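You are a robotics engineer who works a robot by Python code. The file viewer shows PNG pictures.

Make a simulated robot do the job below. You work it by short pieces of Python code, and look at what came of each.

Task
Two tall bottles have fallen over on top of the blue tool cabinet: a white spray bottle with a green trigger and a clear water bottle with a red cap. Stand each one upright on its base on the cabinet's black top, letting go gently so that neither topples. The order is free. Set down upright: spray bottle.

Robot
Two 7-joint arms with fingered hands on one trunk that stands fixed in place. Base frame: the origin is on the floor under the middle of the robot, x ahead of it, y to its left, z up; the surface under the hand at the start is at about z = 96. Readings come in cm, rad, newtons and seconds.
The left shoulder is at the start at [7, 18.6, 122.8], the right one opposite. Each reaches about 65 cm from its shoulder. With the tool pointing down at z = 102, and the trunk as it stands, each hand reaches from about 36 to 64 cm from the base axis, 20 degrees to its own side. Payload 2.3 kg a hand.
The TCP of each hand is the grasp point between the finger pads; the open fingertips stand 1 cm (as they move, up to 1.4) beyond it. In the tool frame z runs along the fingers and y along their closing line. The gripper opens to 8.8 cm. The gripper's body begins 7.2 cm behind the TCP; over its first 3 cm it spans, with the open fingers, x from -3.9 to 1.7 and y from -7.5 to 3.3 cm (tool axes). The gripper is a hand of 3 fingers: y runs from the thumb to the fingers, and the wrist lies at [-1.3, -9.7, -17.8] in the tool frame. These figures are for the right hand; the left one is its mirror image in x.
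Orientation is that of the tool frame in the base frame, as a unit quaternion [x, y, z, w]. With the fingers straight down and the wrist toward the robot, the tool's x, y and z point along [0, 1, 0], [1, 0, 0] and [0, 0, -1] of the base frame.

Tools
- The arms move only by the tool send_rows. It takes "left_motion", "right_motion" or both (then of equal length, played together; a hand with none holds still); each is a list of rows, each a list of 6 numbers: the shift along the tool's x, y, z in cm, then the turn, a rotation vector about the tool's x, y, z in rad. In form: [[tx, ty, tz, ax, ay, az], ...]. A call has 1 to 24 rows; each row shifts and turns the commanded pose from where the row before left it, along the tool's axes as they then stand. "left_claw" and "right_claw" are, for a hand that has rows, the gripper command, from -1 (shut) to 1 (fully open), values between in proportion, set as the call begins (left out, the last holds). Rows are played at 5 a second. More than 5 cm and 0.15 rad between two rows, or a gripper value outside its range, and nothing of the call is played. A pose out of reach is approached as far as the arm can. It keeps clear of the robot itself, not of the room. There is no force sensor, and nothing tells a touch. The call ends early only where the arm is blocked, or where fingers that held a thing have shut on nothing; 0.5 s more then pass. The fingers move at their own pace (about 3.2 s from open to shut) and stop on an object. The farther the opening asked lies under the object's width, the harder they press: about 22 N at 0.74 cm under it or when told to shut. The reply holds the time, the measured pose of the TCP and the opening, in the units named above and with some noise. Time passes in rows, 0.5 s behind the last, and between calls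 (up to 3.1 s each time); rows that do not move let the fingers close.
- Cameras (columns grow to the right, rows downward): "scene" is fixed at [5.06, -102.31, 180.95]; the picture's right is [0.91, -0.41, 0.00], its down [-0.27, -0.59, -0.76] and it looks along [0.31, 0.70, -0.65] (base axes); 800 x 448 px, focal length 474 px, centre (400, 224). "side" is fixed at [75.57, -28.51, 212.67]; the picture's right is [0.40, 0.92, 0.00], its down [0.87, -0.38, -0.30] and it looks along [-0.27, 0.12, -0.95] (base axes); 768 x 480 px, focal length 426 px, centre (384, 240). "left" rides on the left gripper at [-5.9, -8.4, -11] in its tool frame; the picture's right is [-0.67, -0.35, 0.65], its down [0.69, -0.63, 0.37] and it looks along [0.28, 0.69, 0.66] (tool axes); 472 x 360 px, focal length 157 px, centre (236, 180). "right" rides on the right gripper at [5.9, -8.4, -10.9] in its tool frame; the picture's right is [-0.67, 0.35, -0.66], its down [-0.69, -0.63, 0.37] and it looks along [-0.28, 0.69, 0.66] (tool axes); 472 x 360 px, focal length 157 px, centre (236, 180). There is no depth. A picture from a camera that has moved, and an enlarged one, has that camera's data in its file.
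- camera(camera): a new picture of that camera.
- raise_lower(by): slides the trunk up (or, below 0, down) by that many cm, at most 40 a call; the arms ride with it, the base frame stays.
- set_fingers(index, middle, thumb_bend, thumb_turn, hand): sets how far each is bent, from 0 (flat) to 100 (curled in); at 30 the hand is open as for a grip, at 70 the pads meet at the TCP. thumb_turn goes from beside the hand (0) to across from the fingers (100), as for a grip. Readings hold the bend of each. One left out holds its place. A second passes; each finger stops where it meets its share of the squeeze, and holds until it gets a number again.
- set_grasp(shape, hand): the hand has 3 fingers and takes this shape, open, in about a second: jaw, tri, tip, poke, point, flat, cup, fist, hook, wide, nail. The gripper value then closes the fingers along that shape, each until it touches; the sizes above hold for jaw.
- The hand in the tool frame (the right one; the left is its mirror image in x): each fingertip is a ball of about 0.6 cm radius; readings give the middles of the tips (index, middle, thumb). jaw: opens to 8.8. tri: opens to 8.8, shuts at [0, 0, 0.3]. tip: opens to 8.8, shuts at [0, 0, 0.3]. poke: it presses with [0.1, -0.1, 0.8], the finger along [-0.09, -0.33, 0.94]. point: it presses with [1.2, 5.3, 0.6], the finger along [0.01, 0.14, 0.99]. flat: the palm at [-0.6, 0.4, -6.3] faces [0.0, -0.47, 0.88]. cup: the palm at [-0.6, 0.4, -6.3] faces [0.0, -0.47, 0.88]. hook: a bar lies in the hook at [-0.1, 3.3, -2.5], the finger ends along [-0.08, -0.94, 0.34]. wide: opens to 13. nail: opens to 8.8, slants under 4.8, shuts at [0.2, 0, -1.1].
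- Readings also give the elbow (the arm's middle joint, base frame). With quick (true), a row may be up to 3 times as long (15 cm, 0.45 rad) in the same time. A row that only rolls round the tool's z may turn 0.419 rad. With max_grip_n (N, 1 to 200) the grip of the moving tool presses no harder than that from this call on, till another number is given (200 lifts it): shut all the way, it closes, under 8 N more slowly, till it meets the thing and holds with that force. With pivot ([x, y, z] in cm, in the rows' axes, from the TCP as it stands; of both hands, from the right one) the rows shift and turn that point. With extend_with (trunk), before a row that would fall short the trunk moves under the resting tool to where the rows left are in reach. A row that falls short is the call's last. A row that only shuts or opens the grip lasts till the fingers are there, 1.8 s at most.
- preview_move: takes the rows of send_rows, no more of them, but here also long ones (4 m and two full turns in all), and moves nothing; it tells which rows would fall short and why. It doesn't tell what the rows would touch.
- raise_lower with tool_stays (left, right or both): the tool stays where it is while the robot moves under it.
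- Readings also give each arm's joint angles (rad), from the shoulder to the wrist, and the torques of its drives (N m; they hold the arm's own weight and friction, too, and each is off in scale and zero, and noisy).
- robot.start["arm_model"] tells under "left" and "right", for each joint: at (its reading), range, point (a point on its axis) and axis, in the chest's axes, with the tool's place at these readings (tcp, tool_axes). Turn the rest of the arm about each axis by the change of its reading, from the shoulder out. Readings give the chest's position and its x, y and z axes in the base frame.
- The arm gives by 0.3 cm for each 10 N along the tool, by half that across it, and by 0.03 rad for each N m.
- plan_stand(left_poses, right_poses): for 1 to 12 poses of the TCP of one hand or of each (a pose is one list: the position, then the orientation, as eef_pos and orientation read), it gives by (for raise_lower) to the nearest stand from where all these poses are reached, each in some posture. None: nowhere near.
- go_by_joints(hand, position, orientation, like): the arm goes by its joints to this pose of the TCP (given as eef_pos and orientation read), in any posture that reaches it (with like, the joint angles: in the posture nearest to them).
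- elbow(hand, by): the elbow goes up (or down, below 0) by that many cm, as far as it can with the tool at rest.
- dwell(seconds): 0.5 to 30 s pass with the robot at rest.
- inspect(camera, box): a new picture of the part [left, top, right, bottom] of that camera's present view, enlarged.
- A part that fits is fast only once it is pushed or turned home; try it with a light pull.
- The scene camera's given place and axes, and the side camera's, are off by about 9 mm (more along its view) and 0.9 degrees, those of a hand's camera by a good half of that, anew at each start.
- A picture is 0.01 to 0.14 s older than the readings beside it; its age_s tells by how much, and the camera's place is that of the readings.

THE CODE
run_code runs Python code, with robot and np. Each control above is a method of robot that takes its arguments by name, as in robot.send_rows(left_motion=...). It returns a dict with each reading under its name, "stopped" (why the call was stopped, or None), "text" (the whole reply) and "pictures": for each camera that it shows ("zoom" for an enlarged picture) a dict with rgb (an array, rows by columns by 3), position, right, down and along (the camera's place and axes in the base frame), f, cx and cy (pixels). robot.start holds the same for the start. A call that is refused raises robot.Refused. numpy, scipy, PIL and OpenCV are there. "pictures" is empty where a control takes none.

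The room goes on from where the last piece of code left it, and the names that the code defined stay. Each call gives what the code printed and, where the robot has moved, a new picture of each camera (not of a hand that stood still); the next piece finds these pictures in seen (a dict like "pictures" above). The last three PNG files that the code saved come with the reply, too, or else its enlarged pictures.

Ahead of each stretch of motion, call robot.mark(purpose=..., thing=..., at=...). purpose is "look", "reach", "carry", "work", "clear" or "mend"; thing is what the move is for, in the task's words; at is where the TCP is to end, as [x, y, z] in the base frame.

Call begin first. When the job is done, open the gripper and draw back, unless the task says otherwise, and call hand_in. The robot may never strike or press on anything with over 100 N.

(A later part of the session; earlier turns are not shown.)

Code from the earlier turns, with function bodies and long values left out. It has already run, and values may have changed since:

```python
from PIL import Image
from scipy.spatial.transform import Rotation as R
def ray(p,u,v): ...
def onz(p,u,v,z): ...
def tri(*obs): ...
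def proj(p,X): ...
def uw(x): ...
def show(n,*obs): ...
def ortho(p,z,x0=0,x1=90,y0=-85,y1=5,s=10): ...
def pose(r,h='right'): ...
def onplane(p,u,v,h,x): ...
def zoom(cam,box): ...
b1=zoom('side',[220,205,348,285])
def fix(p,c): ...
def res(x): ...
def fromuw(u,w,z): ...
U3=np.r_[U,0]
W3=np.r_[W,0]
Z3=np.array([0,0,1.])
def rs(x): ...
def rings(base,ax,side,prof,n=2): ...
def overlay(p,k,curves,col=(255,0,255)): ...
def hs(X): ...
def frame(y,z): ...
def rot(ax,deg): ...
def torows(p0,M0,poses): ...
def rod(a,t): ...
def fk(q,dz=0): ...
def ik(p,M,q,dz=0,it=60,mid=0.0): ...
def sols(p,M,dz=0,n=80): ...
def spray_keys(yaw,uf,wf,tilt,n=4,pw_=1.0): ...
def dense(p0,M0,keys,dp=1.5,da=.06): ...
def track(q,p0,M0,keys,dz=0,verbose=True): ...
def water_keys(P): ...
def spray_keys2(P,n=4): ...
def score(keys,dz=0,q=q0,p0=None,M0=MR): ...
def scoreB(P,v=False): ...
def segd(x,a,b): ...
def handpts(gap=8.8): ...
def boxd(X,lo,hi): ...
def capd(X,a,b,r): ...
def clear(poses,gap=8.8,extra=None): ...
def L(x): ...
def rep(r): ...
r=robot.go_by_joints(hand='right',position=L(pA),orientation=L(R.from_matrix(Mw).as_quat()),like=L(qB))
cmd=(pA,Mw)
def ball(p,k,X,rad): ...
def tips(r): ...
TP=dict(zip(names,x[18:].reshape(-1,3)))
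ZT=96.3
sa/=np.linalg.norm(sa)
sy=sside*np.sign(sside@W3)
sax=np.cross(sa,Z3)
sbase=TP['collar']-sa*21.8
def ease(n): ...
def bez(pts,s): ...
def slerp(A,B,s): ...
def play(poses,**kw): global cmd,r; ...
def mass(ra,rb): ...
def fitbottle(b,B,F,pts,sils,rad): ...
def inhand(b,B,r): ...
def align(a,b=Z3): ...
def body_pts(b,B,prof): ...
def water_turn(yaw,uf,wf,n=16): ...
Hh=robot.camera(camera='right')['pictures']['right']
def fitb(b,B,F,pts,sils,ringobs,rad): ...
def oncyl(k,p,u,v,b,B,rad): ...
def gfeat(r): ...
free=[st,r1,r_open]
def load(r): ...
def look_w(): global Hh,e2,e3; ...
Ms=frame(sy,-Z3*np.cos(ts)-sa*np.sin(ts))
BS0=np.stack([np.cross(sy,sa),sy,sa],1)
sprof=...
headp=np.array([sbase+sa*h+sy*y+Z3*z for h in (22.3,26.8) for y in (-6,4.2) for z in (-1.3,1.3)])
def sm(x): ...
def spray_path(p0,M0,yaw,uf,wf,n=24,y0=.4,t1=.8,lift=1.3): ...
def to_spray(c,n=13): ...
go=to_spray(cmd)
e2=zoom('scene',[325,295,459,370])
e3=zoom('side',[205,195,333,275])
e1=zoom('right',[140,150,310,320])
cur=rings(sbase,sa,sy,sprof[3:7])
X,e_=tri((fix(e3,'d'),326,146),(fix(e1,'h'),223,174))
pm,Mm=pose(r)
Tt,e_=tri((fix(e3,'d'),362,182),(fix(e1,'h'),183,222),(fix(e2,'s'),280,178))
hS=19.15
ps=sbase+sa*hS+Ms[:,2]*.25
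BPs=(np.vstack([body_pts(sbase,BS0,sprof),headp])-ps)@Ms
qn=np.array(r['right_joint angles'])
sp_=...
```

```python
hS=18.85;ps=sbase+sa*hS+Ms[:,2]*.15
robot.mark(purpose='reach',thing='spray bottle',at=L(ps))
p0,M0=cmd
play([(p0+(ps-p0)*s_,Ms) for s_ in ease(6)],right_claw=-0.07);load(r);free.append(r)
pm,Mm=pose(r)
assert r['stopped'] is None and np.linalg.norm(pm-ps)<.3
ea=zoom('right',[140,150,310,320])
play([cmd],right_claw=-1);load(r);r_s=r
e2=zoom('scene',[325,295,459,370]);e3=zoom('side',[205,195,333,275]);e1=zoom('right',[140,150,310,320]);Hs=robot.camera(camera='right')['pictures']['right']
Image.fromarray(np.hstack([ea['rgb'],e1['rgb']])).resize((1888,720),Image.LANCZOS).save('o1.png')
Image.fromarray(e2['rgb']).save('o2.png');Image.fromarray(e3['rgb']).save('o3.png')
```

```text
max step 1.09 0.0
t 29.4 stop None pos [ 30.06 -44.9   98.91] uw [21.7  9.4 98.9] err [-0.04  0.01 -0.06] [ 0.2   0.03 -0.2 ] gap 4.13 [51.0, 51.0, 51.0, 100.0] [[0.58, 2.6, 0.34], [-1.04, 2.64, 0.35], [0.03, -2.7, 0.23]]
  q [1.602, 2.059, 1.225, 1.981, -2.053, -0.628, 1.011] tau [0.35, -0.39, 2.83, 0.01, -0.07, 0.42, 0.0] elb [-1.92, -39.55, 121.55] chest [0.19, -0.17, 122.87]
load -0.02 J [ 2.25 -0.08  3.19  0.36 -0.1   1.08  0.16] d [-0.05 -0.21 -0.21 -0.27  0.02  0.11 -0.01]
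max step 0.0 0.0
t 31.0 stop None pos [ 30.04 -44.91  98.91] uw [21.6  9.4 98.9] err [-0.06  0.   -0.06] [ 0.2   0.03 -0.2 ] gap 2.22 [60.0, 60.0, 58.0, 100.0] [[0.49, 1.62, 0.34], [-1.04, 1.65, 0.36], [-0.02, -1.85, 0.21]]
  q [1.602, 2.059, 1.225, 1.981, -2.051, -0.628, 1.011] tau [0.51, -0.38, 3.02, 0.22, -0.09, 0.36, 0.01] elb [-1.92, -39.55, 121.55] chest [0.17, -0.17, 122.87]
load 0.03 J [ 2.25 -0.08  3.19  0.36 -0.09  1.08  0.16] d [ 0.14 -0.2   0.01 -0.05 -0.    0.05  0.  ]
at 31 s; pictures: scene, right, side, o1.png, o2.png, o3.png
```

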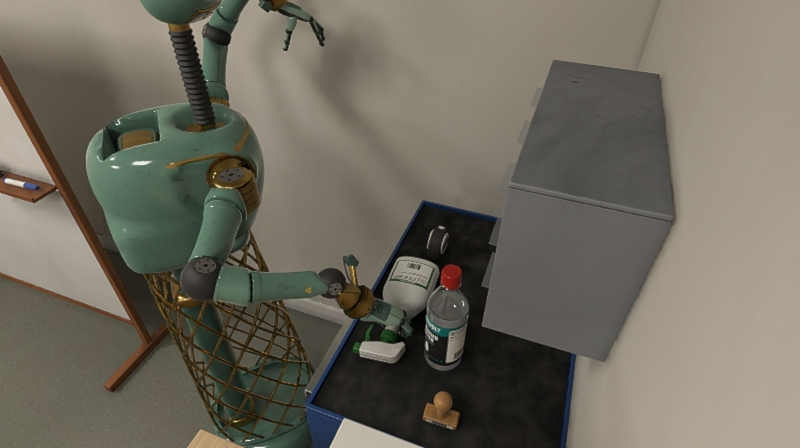

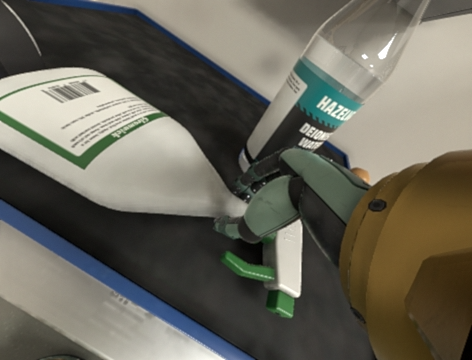

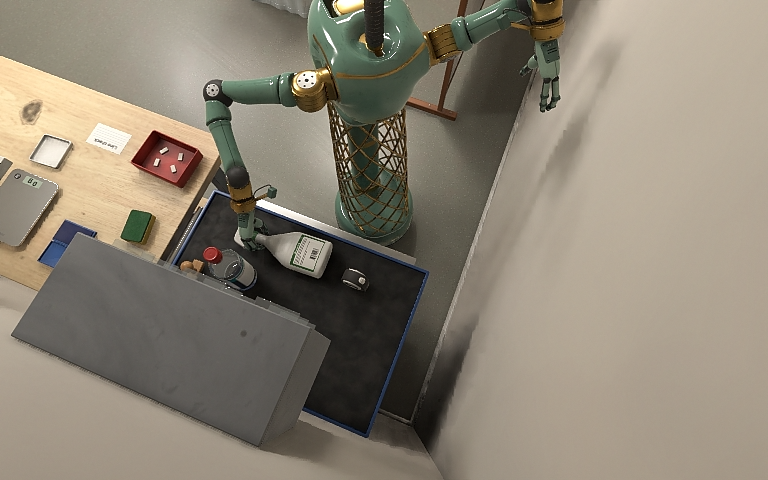

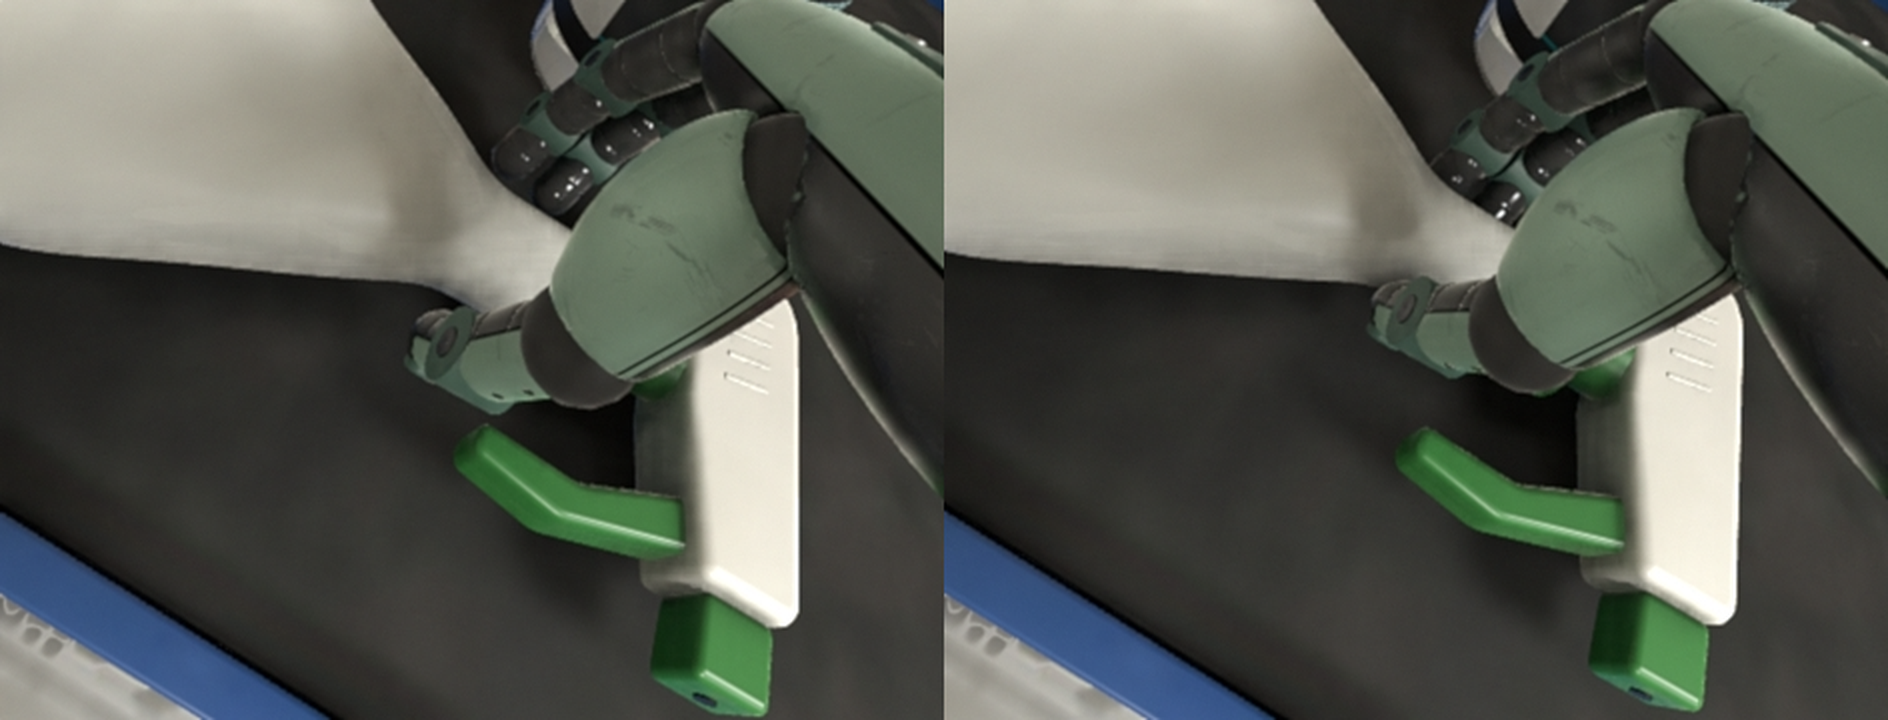

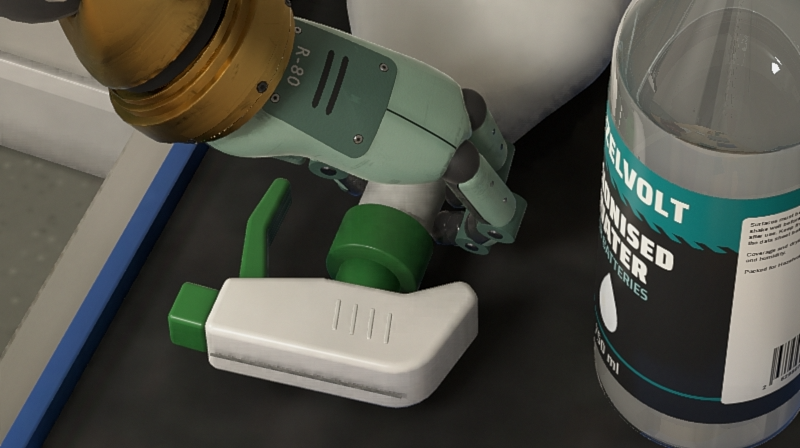

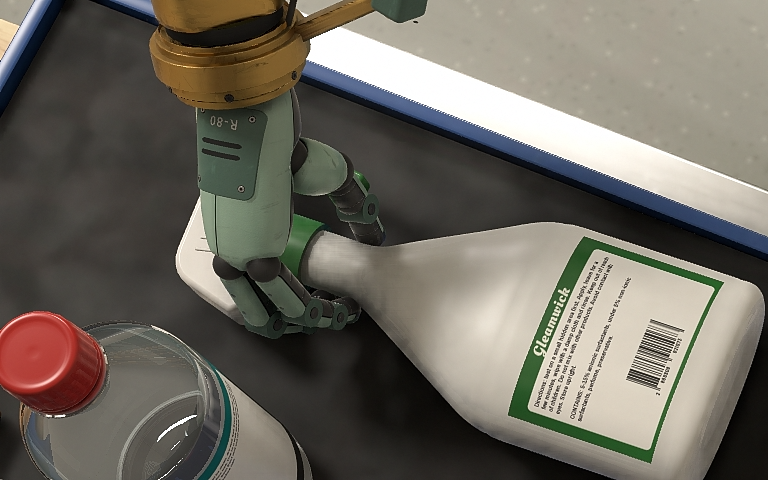

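```python
pm,Mm=pose(r)
BPs=(np.vstack([body_pts(sbase,BS0,sprof),headp])-pm)@Mm;bs_t=Mm.T@(sbase-pm);Bs_t=Mm.T@BS0
def raise1(c,th1,du,n=8):
    p0,M0=c;low0=(p0+BPs@M0.T)[:,2].min();b0=p0+M0@bs_t;out=[]
    for s_ in ease(n):
        M=rot(sax,th1*s_)@M0;p=b0+sa*du*s_-M@bs_t;p[2]=low0+.3*s_-(BPs@M.T)[:,2].min();out.append((p,M))
    return out
def raise2(c,yaw,uf,wf,t1=.75,y0=0,lift=1.0,n=24,over=0):
    p0,M0=c;low0=(p0+BPs@M0.T)[:,2].min();b0=p0+M0@bs_t;bf=fromuw(uf,wf,0);out=[];rv=align(M0@Bs_t[:,2]);rv*=1+np.radians(over)/np.linalg.norm(rv)
    for i in range(1,n+1):
        t=i/n;a=sm(t/t1);ya=sm((t-y0)/(1-y0))
        M=rot(Z3,yaw*ya)@R.from_rotvec(rv*a).as_matrix()@M0
        p=b0+U3*((bf-b0)@U3)*a+W3*((bf-b0)@W3)*sm((t-.2)/.7)-M@bs_t;p[2]=low0+lift*sm((a-.45)/.5)-(BPs@M.T)[:,2].min();out.append((p,M))
    return out
qn=np.array(r['right_joint angles'])
ph1=raise1(cmd,35,1.0);print(clear(ph1,2.8),clear(ph1,extra=(BPs,0)),uw(ph1[-1][0]))
for yaw,uf,wf,t1 in [(110,37,15,.6),(110,37,15,.75),(110,37,15,.9),(115,37,14,.75),(115,36,15,.75),(115,38,15,.75),(105,37,16,.75),(120,37,13,.75)]:
    ph2=raise2(ph1[-1],yaw,uf,wf,t1);pf,Mf=ph2[-1]
    keys=ph1[3::4]+ph2[1::2]+[(pf-Z3,Mf@rot([0,1,0],8)),(pf-Z3,Mf@rot([0,1,0],-8)),(pf-Z3,Mf),(pf-Z3-Mf[:,2]*7,Mf)]
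    print(yaw,uf,wf,t1,robot.preview_move(right_motion=torows(*cmd,keys))['text'].split('\n')[0][:140],round(score(keys[:-4],0,qn,*cmd),2),round(score(keys,0,qn,*cmd),2))
    print('    ',clear(ph2,2.8),clear(ph2,extra=(BPs,0)),np.linalg.norm(np.array(torows(*ph1[-1],ph2))[:,3:],axis=1).max().round(3))
```

```text
{'wall': 12.8, 'top': 1.8, 'stamp': 11.8, 'tape': 19.9, 'water': 2.4, 'spray': -0.8} {'wall': 12.5, 'top': 0.0, 'stamp': 8.4, 'tape': 5.4, 'water': 3.2, 'spray': 0.0} [ 24.    9.3 109.2]
110 37 15 0.6 every row is in reach 0.0 0.0
     {'wall': 8.9, 'top': 11.8, 'stamp': 16.8, 'tape': 14.1, 'water': 3.4, 'spray': 6.2} {'wall': 6.7, 'top': 0.2, 'stamp': 13.6, 'tape': 4.1, 'water': 1.5, 'spray': 0.0} 0.146
110 37 15 0.75 every row is in reach 0.14 0.14
     {'wall': 7.5, 'top': 11.8, 'stamp': 16.7, 'tape': 14.2, 'water': 3.3, 'spray': 6.1} {'wall': 4.4, 'top': 0.2, 'stamp': 13.5, 'tape': 3.9, 'water': 0.6, 'spray': 0.0} 0.141
110 37 15 0.9 every row is in reach 0.29 0.28
     {'wall': 6.2, 'top': 11.7, 'stamp': 16.7, 'tape': 14.3, 'water': 3.1, 'spray': 6.1} {'wall': 2.1, 'top': 0.2, 'stamp': 13.5, 'tape': 3.6, 'water': -0.3, 'spray': 0.0} 0.137
115 37 14 0.75 every row is in reach 0.17 0.17
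     {'wall': 7.6, 'top': 11.8, 'stamp': 16.7, 'tape': 14.2, 'water': 3.2, 'spray': 6.1} {'wall': 4.3, 'top': 0.2, 'stamp': 13.5, 'tape': 3.8, 'water': 0.5, 'spray': 0.0} 0.146
115 36 15 0.75 every row is in reach 0.2 0.19
     {'wall': 7.5, 'top': 11.8, 'stamp': 16.7, 'tape': 14.7, 'water': 3.2, 'spray': 6.1} {'wall': 4.2, 'top': 0.2, 'stamp': 13.5, 'tape': 4.6, 'water': 0.4, 'spray': 0.0} 0.146
115 38 15 0.75 every row is in reach 0.17 0.16
     {'wall': 7.5, 'top': 11.8, 'stamp': 16.7, 'tape': 13.8, 'water': 3.3, 'spray': 6.1} {'wall': 4.2, 'top': 0.2, 'stamp': 13.5, 'tape': 3.0, 'water': 0.5, 'spray': 0.0} 0.146
105 37 16 0.75 every row is in reach 0.11 0.11
     {'wall': 7.5, 'top': 11.8, 'stamp': 16.7, 'tape': 14.2, 'water': 3.3, 'spray': 6.1} {'wall': 4.4, 'top': 0.2, 'stamp': 13.5, 'tape': 4.0, 'water': 0.7, 'spray': 0.0} 0.137
120 37 13 0.75 every row is in reach 0.22 0.18
     {'wall': 7.6, 'top': 11.8, 'stamp': 16.7, 'tape': 14.2, 'water': 3.2, 'spray': 6.1} {'wall': 4.3, 'top': 0.2, 'stamp': 13.5, 'tape': 3.7, 'water': 0.4, 'spray': 0.0} 0.15
at 31 s; pictures: scene, side
```

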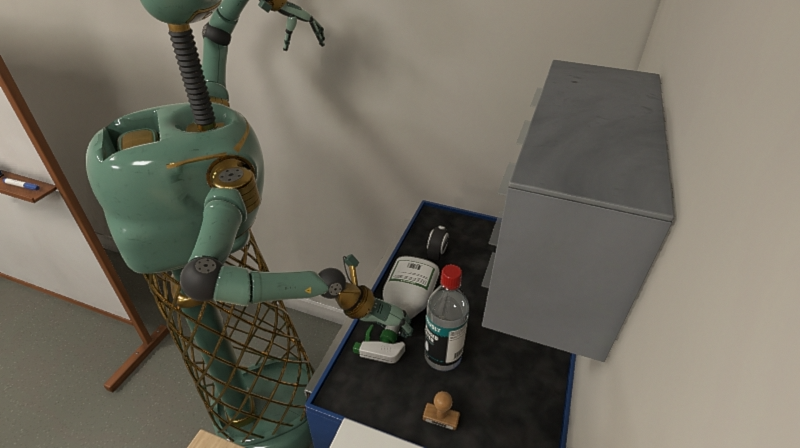

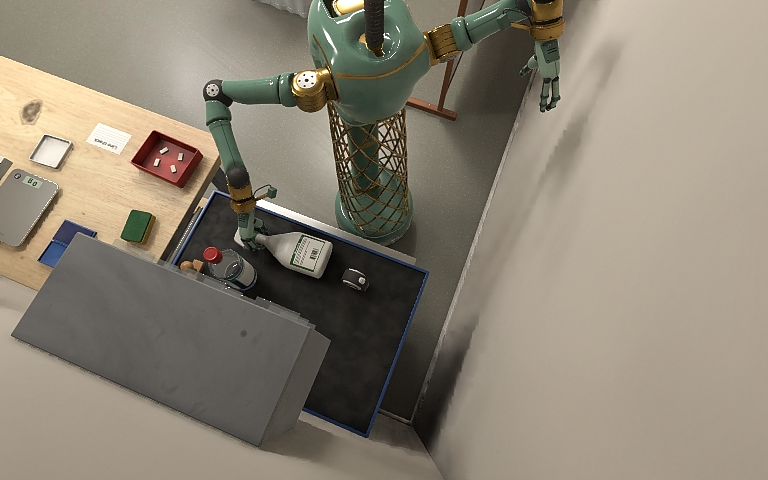

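```python
out=[]
for th1 in (45,50,55):
  for du in (0,1):
    ph1=raise1(cmd,th1,du,10)
    for yaw,uf,wf in [(110,37,14),(115,38,14),(120,38,13),(125,38,12)]:
      for t1 in (.6,.75,.9):
        ph2=raise2(ph1[-1],yaw,uf,wf,t1);pf,Mf=ph2[-1]
        keys=ph1[4::5]+ph2[1::2]+[(pf-Z3,Mf@rot([0,1,0],8)),(pf-Z3,Mf@rot([0,1,0],-8)),(pf-Z3,Mf),(pf-Z3-Mf[:,2]*6,Mf)]
        c=clear(ph2,extra=(BPs,0))
        if c['water']>2.2: out.append((round(score(keys,0,qn,*cmd),2),th1,du,yaw,uf,wf,t1,c['water'],c['wall'],c['tape'],np.linalg.norm(np.array(torows(*ph1[-1],ph2))[:,3:],axis=1).max().round(3)))
for o in sorted(out,reverse=True)[:14]: print([float(v) for v in o])
```

```text
[0.03, 45.0, 1.0, 125.0, 38.0, 12.0, 0.9, 2.4, 4.0, 2.7, 0.146]
[0.03, 45.0, 1.0, 125.0, 38.0, 12.0, 0.75, 3.0, 5.6, 2.9, 0.149]
[0.03, 45.0, 1.0, 120.0, 38.0, 13.0, 0.9, 2.5, 3.9, 2.7, 0.141]
[0.03, 45.0, 1.0, 120.0, 38.0, 13.0, 0.75, 3.0, 5.6, 2.9, 0.144]
[0.03, 45.0, 1.0, 115.0, 38.0, 14.0, 0.9, 2.5, 3.8, 2.7, 0.136]
[0.03, 45.0, 1.0, 115.0, 38.0, 14.0, 0.75, 3.1, 5.6, 2.9, 0.139]
[0.03, 45.0, 1.0, 110.0, 37.0, 14.0, 0.9, 2.6, 4.0, 3.5, 0.131]
[0.03, 45.0, 1.0, 110.0, 37.0, 14.0, 0.75, 3.1, 5.8, 3.9, 0.134]
[0.02, 45.0, 1.0, 125.0, 38.0, 12.0, 0.6, 3.4, 7.5, 3.1, 0.149]
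[0.02, 45.0, 0.0, 125.0, 38.0, 12.0, 0.9, 2.8, 4.0, 2.3, 0.146]
[0.02, 45.0, 0.0, 125.0, 38.0, 12.0, 0.75, 3.2, 5.7, 2.7, 0.149]
[0.02, 45.0, 0.0, 120.0, 38.0, 13.0, 0.9, 2.8, 3.9, 2.4, 0.141]
[0.02, 45.0, 0.0, 120.0, 38.0, 13.0, 0.75, 3.2, 5.7, 2.7, 0.144]
[0.02, 45.0, 0.0, 115.0, 38.0, 14.0, 0.9, 2.9, 3.9, 2.4, 0.136]
at 31 s; pictures: none, as the robot has not moved
```

```python
ph1=raise1(cmd,40,1.5,9)
for yaw,uf,wf in [(0,36,9.5),(0,38,9.5),(15,37,11),(30,37,12),(30,37,14),(45,37,14),(110,37,14)]:
    ph2=raise2(ph1[-1],yaw,uf,wf,t1=.9,y0=.25,n=16);pf,Mf=ph2[-1];pd=pf-Z3*1.3;fw=np.cross(Mf[:,1],Z3)
    keys=ph1[2::3]+ph2[1::2]+[(pd,Mf@rot([0,1,0],12)),(pd,Mf@rot([0,1,0],-12)),(pd,Mf),(pd,rot(fw,6)@Mf),(pd,rot(fw,-6)@Mf),(pd,Mf),(pd-Mf[:,2]*6,Mf),(pd-Mf[:,2]*8-W3*8,Mf)]
    print(yaw,uf,wf,robot.preview_move(right_motion=torows(*cmd,keys))['text'].split('\n')[0][:160])
    print('    ',clear(ph2,2.8),clear(ph2,extra=(BPs,0)))
    if yaw in(15,30): track(qn,*cmd,keys[2:11:2])
```

```text
0 36 9.5 every row is in reach
     {'wall': 11.2, 'top': 13.0, 'stamp': 17.6, 'tape': 11.8, 'water': 4.0, 'spray': 7.3} {'wall': 11.8, 'top': 0.2, 'stamp': 15.3, 'tape': 5.8, 'water': 3.3, 'spray': 0.0}
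0 38 9.5 every row is in reach
     {'wall': 11.2, 'top': 13.0, 'stamp': 17.6, 'tape': 11.8, 'water': 4.0, 'spray': 7.3} {'wall': 11.8, 'top': 0.2, 'stamp': 15.3, 'tape': 5.4, 'water': 3.3, 'spray': 0.0}
15 37 11 every row is in reach
     {'wall': 10.2, 'top': 13.0, 'stamp': 17.6, 'tape': 12.4, 'water': 4.0, 'spray': 7.3} {'wall': 10.0, 'top': 0.2, 'stamp': 15.3, 'tape': 5.8, 'water': 3.3, 'spray': 0.0}
1 [ 1.64  1.54  1.71  2.1  -2.21 -1.84  1.01] elb [ 10. -41. 123.] e 0.0 m 0.17
2 [ 1.89  1.34  1.45  2.02 -2.23 -2.01  1.  ] elb [ 14. -40. 125.] e 0.0 m 0.0
3 [ 2.15  0.89  0.98  1.76 -2.11 -2.01  0.98] elb [ 21. -35. 130.] e 0.0 m 0.0
4 [ 2.06  0.58  0.88  1.57 -2.15 -2.01  0.83] elb [ 25. -30. 131.] e 0.0 m 0.0
5 [ 2.05  0.55  0.86  1.59 -2.19 -2.    0.81] elb [ 26. -29. 131.] e 0.001 m 0.01
30 37 12 every row is in reach
     {'wall': 9.5, 'top': 13.0, 'stamp': 17.6, 'tape': 13.3, 'water': 4.0, 'spray': 7.3} {'wall': 8.8, 'top': 0.2, 'stamp': 15.3, 'tape': 5.6, 'water': 3.3, 'spray': 0.0}
1 [ 1.64  1.54  1.71  2.1  -2.21 -1.84  1.01] elb [ 10. -41. 123.] e 0.0 m 0.17
2 [ 1.89  1.34  1.45  2.02 -2.23 -2.01  1.  ] elb [ 14. -40. 125.] e 0.0 m 0.0
3 [ 2.08  0.95  1.09  1.79 -2.22 -2.01  0.88] elb [ 21. -36. 129.] e 0.0 m 0.0
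4 [ 2.04  0.74  0.98  1.76 -2.35 -1.97  0.72] elb [ 24. -33. 130.] e 0.001 m 0.04
5 [ 2.06  0.75  0.94  1.87 -2.44 -1.93  0.7 ] elb [ 23. -33. 130.] e 0.0 m 0.07
30 37 14 every row is in reach
     {'wall': 8.1, 'top': 13.0, 'stamp': 17.6, 'tape': 12.2, 'water': 4.0, 'spray': 7.3} {'wall': 7.1, 'top': 0.2, 'stamp': 15.3, 'tape': 5.8, 'water': 3.3, 'spray': 0.0}
1 [ 1.64  1.54  1.71  2.1  -2.21 -1.84  1.01] elb [ 10. -41. 123.] e 0.0 m 0.17
2 [ 1.89  1.34  1.46  2.02 -2.23 -2.01  1.  ] elb [ 14. -40. 125.] e 0.0 m 0.0
3 [ 2.02  0.96  1.15  1.75 -2.27 -2.01  0.83] elb [ 21. -36. 128.] e 0.0 m 0.0
4 [ 1.99  0.76  1.04  1.67 -2.42 -1.93  0.65] elb [ 24. -33. 129.] e 0.001 m 0.08
5 [ 2.01  0.78  0.99  1.78 -2.5  -1.88  0.62] elb [ 23. -33. 129.] e 0.0 m 0.13
45 37 14 every row is in reach
     {'wall': 8.2, 'top': 13.0, 'stamp': 17.6, 'tape': 13.7, 'water': 4.0, 'spray': 7.3} {'wall': 6.8, 'top': 0.2, 'stamp': 15.3, 'tape': 5.5, 'water': 3.3, 'spray': 0.0}
110 37 14 right hand would fall short: row 19 (row 19: joint 4 at its end (1 is at the shoulder); short by 4.1 cm and 0.0 rad; the last pose is in reach with the trunk mo
     {'wall': 7.8, 'top': 13.0, 'stamp': 17.6, 'tape': 14.3, 'water': 4.0, 'spray': 7.3} {'wall': 5.2, 'top': 0.2, 'stamp': 15.3, 'tape': 4.0, 'water': 3.3, 'spray': 0.0}
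at 31 s; pictures: scene, side
```

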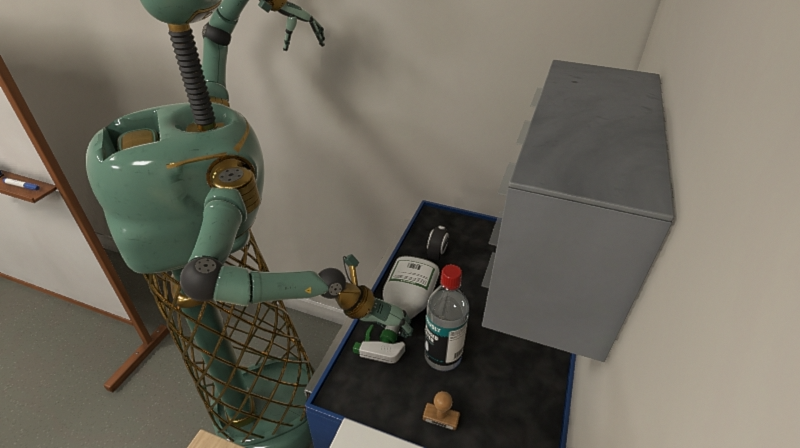

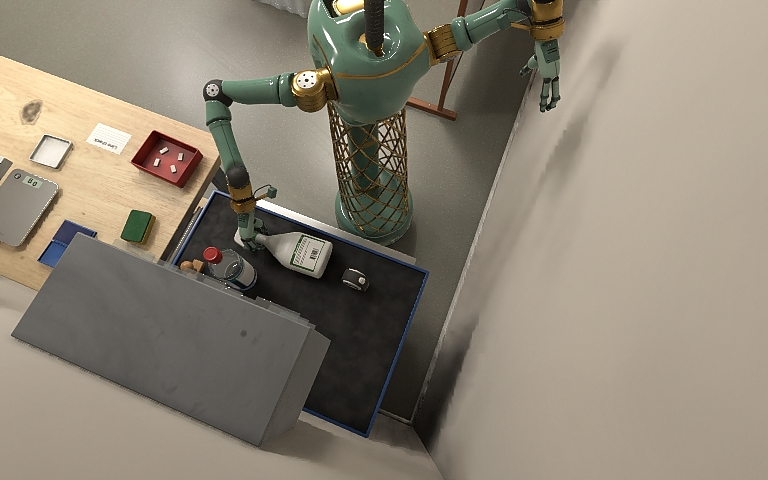

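```python
robot.mark(purpose='carry',thing='spray bottle',at=L(fromuw(37.5,10.5,ZT+18.8)))
play(ph1);load(r)
def look_s(box_s,box_d):
    global e2,e3,Hh,sb,SB
    p_,M_=pose(r);sb=p_+M_@bs_t;SB=M_@Bs_t
    e2=zoom('scene',box_s);e3=zoom('side',box_d);Hh=robot.camera(camera='right')['pictures']['right']
    cur=rings(sb,SB[:,2],SB[:,1],sprof)
    Image.fromarray(np.hstack([Hs['rgb'],Hh['rgb']])).resize((1888,720),Image.LANCZOS).save('o1.png')
    Image.fromarray(np.vstack([e2['rgb'],overlay(e2,'s',cur)])).save('o2.png');Image.fromarray(np.vstack([e3['rgb'],overlay(e3,'d',cur)])).save('o3.png')
look_s([335,220,469,350],[215,195,343,285])
```

```text
max step 1.98 0.116
t 33.2 stop None pos [ 31.96 -42.94 110.38] uw [ 24.4   9.3 110.4] err [-0.05 -0.08 -0.  ] [ 0.08  0.16 -0.09] gap 2.14 [60.0, 60.0, 58.0, 100.0] [[0.49, 1.62, 0.34], [-1.04, 1.65, 0.36], [-0.02, -1.85, 0.21]]
  q [1.625, 1.555, 1.737, 2.119, -2.208, -1.852, 1.011] tau [3.28, 0.33, 3.39, -0.2, -0.88, -0.04, 0.03] elb [9.74, -41.54, 123.37] chest [0.5, -0.16, 122.85]
load 0.3 J [ 2.42 -0.13  2.38  0.03 -1.04 -0.08 -0.04] d [ 0.44  0.6   0.63 -0.05 -0.54 -0.04  0.02]
at 33 s; pictures: scene, right, side, o1.png, o2.png, o3.png
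```

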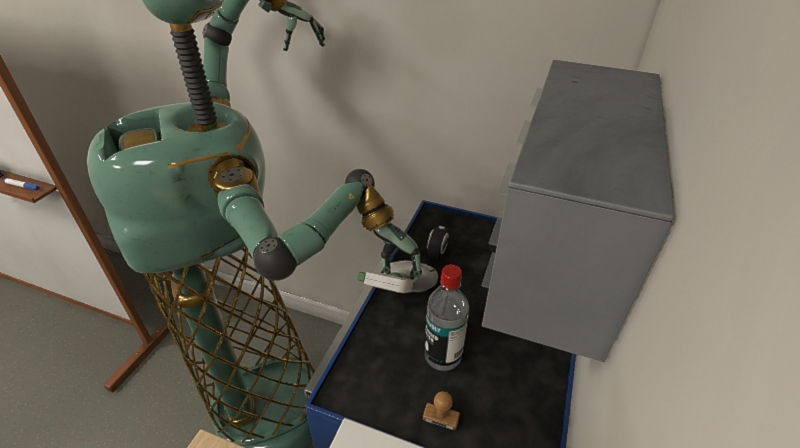

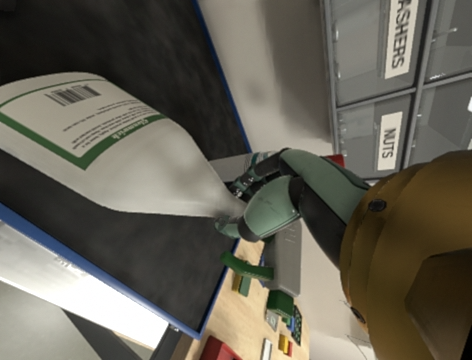

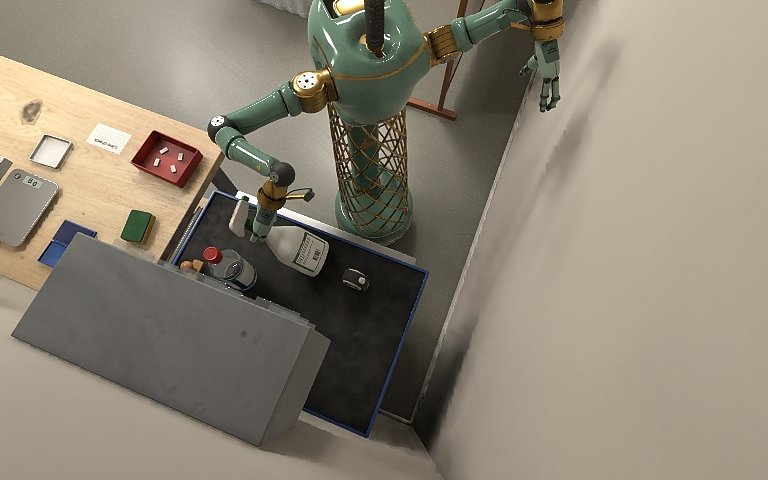

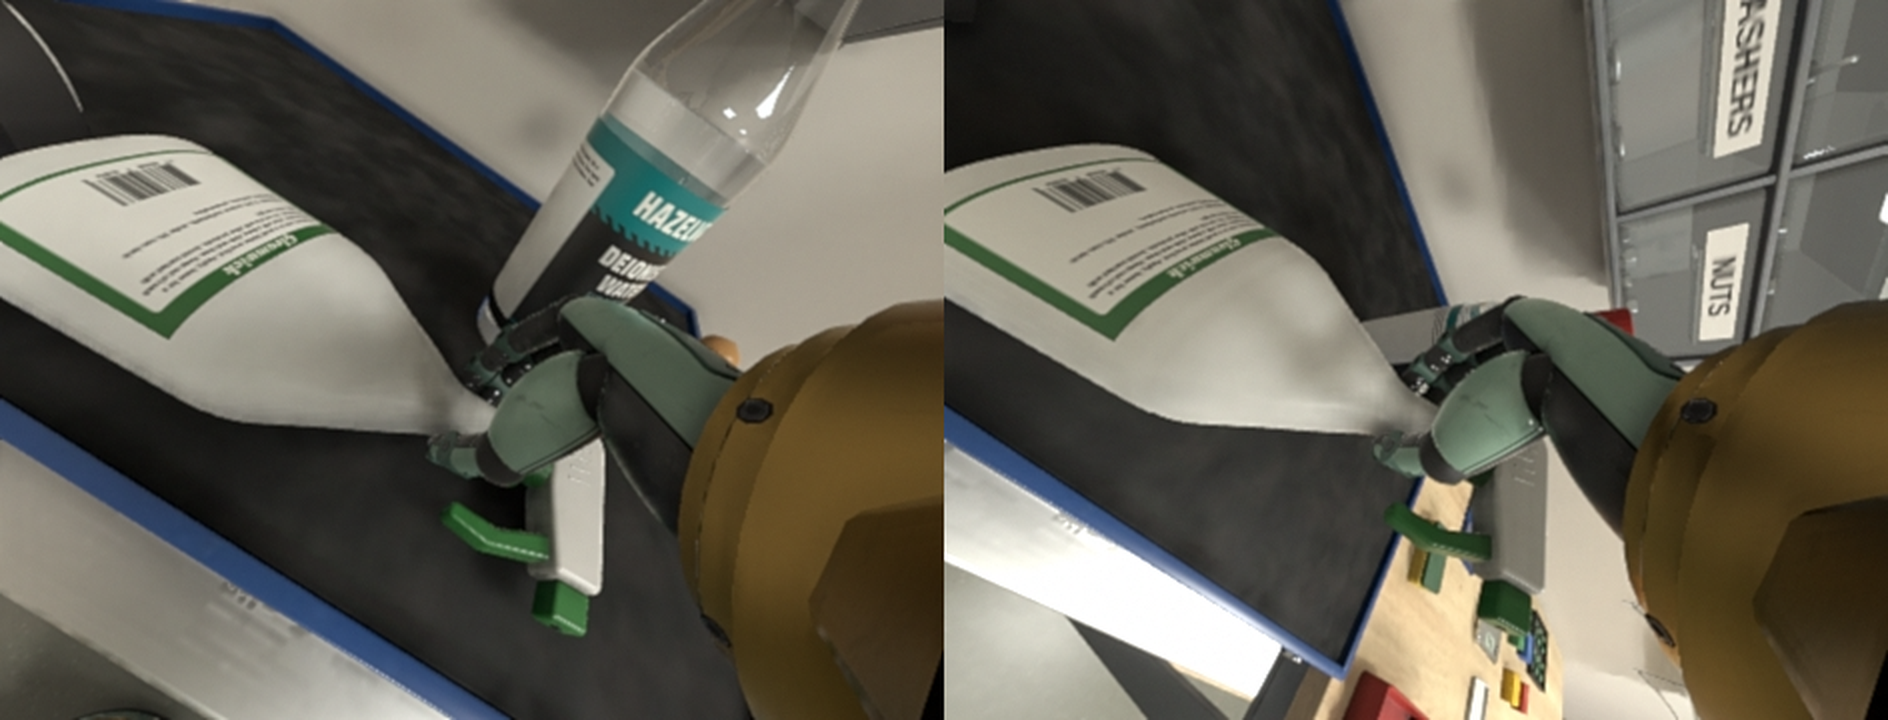

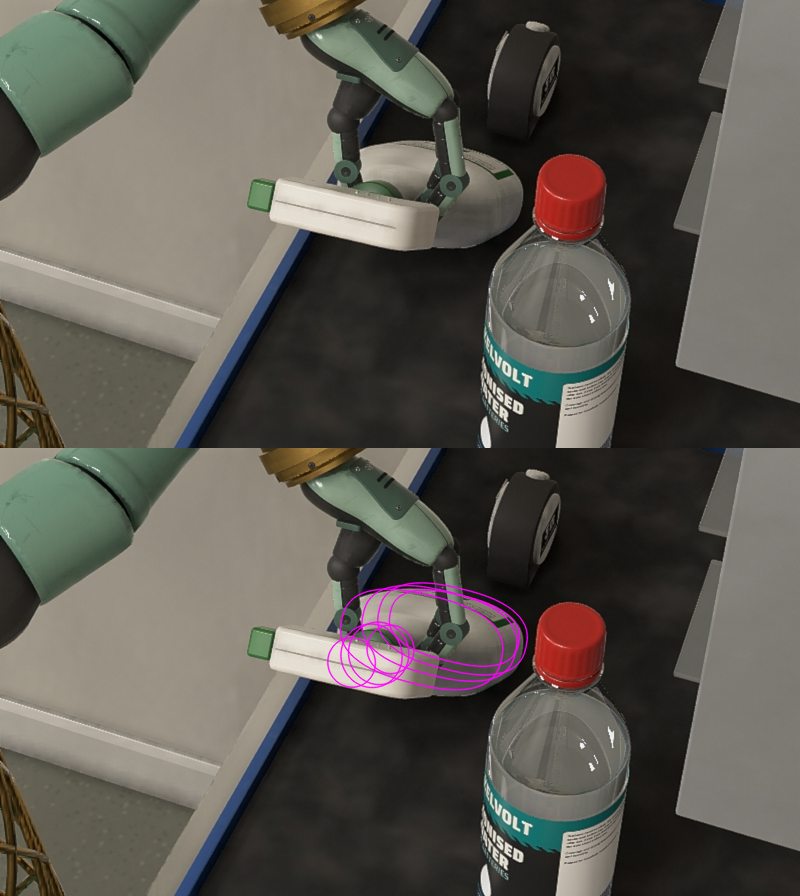

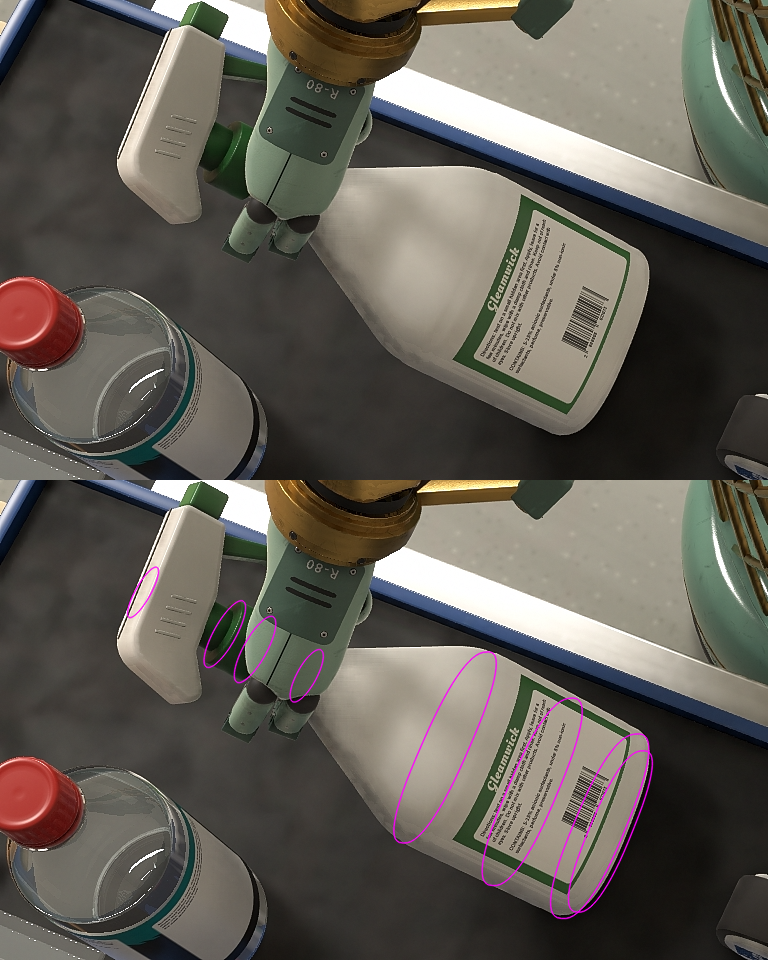

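```python
FS={k:BS0.T@(TP[k]-sbase) for k in ('l1','l2','l3','l4','bar','noz','groove','collar')};FS['trig']=BS0.T@(Tt-sbase)
sb,SB=fitb(sb,SB,FS,[('d',e3,522,195,'l1'),('d',e3,454,359,'l2'),('d',e3,568,415,'l3'),('d',e3,629,253,'l4'),('d',e3,583,321,'bar'),('d',e3,175,136,'groove'),('d',e3,204,20,'noz'),('s',e2,261,195,'noz'),('h',Hh,85,170,'l1'),('h',Hh,72.5,94.5,'bar'),('s',e2,512,177,'l2')],[],[],0)
inhand(sb,SB,r);print('lowest',body_pts(sb,SB,sprof)[:,2].min(),'side axis',SB[:,1])
pm,Mm=pose(r);Bloc=(np.vstack([body_pts(sbase,BS0,sprof),headp])-sbase)@BS0
def hold(sb,SB):
    global BPs,bs_t,Bs_t
    pm,Mm=pose(r);BPs=(sb+Bloc@SB.T-pm)@Mm;bs_t=Mm.T@(sb-pm);Bs_t=Mm.T@SB
hold(sb,SB)
ph2=raise2(cmd,15,37.5,11,t1=.95,y0=.3,lift=.9,n=16)
tx=robot.preview_move(right_motion=torows(*cmd,ph2))['text'].split('\n')[0];print(tx,clear(ph2,2.8),clear(ph2,extra=(BPs,0)));print([uw(p) for p,M in ph2])
```

```text
res [ 0.01 -0.15  0.    0.03 -0.06 -0.    0.03 -0.08 -0.    0.08 -0.13 -0.02  0.02  0.03 -0.01  0.06  0.09 -0.05  0.09 -0.06 -0.04  0.14 -0.05 -0.01  0.04  0.06 -0.01  0.26
 -0.08  0.14 -0.75  0.43 -0.01]
base [38.6  8.8 98.1] axis uwz [-0.74  0.03  0.67] elev 41.9 axis in tool [-0.94 -0.   -0.34] h 18.84 centre in tool [ 0.12  0.04 -0.33]
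lowest 96.29634992230028 side axis [ 0.77 -0.63  0.07]
every row is in reach {'wall': 10.0, 'top': 12.9, 'stamp': 17.6, 'tape': 12.5, 'water': 4.0, 'spray': 7.2} {'wall': 9.9, 'top': 0.0, 'stamp': 16.0, 'tape': 5.3, 'water': 3.3, 'spray': 0.0}
[array([ 24.6,   9.3, 110.5]), array([ 24.9,   9.3, 110.9]), array([ 25.5,   9.3, 111.4]), array([ 26.2,   9.3, 112.1]), array([ 27.1,   9.4, 112.7]), array([ 28.2,   9.6, 113.4]), array([ 29.4,   9.9, 114. ]), array([ 30.7,  10.3, 114.6]), array([ 32. ,  10.6, 115.2]), array([ 33.3,  10.9, 115.6]), array([ 34.5,  11.1, 116. ]), array([ 35.5,  11.2, 116.1]), array([ 36.3,  11.2, 116.1]), array([ 36.9,  11.1, 116.1]), array([ 37.1,  11.1, 116. ]), array([ 37.1,  11.1, 116. ])]
at 33 s; pictures: scene, side
```

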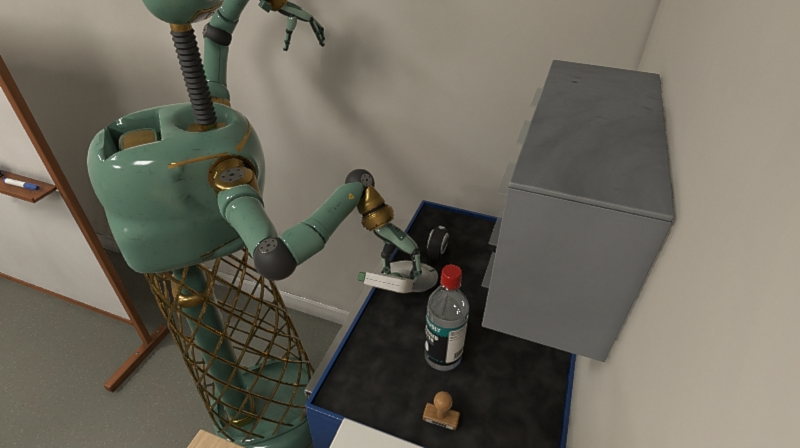

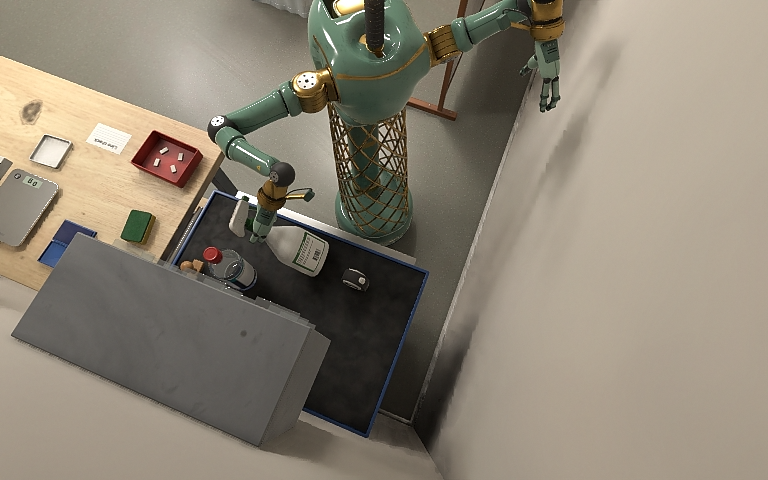

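```python
robot.mark(purpose='carry',thing='spray bottle',at=L(ph2[-1][0]-Z3*.9))
play(ph2);load(r);r_sh=r
look_s([335,190,469,320],[240,190,368,290])
```

```text
max step 1.49 0.087
t 37.6 stop None pos [ 42.26 -35.32 116.22] uw [ 37.1  11.2 116.2] err [ 0.02 -0.12  0.17] [ 0.25 -0.03  0.13] gap 2.15 [60.0, 61.0, 58.0, 100.0] [[0.49, 1.62, 0.34], [-0.93, 1.55, 0.29], [0.18, -1.89, 0.17]]
  q [2.243, 0.379, 0.543, 1.62, -1.897, -1.765, 0.953] tau [8.3, -1.92, 1.35, -2.29, -1.37, -1.46, -0.16] elb [25.4, -25.99, 134.4] chest [0.8, -0.04, 122.83]
load 0.73 J [ 3.39 -1.01  0.07 -1.21 -1.25 -1.28 -0.25] d [ 1.99 -1.15 -0.08 -0.81 -1.   -1.13 -0.17]
at 38 s; pictures: scene, right, side, o1.png, o2.png, o3.png
```

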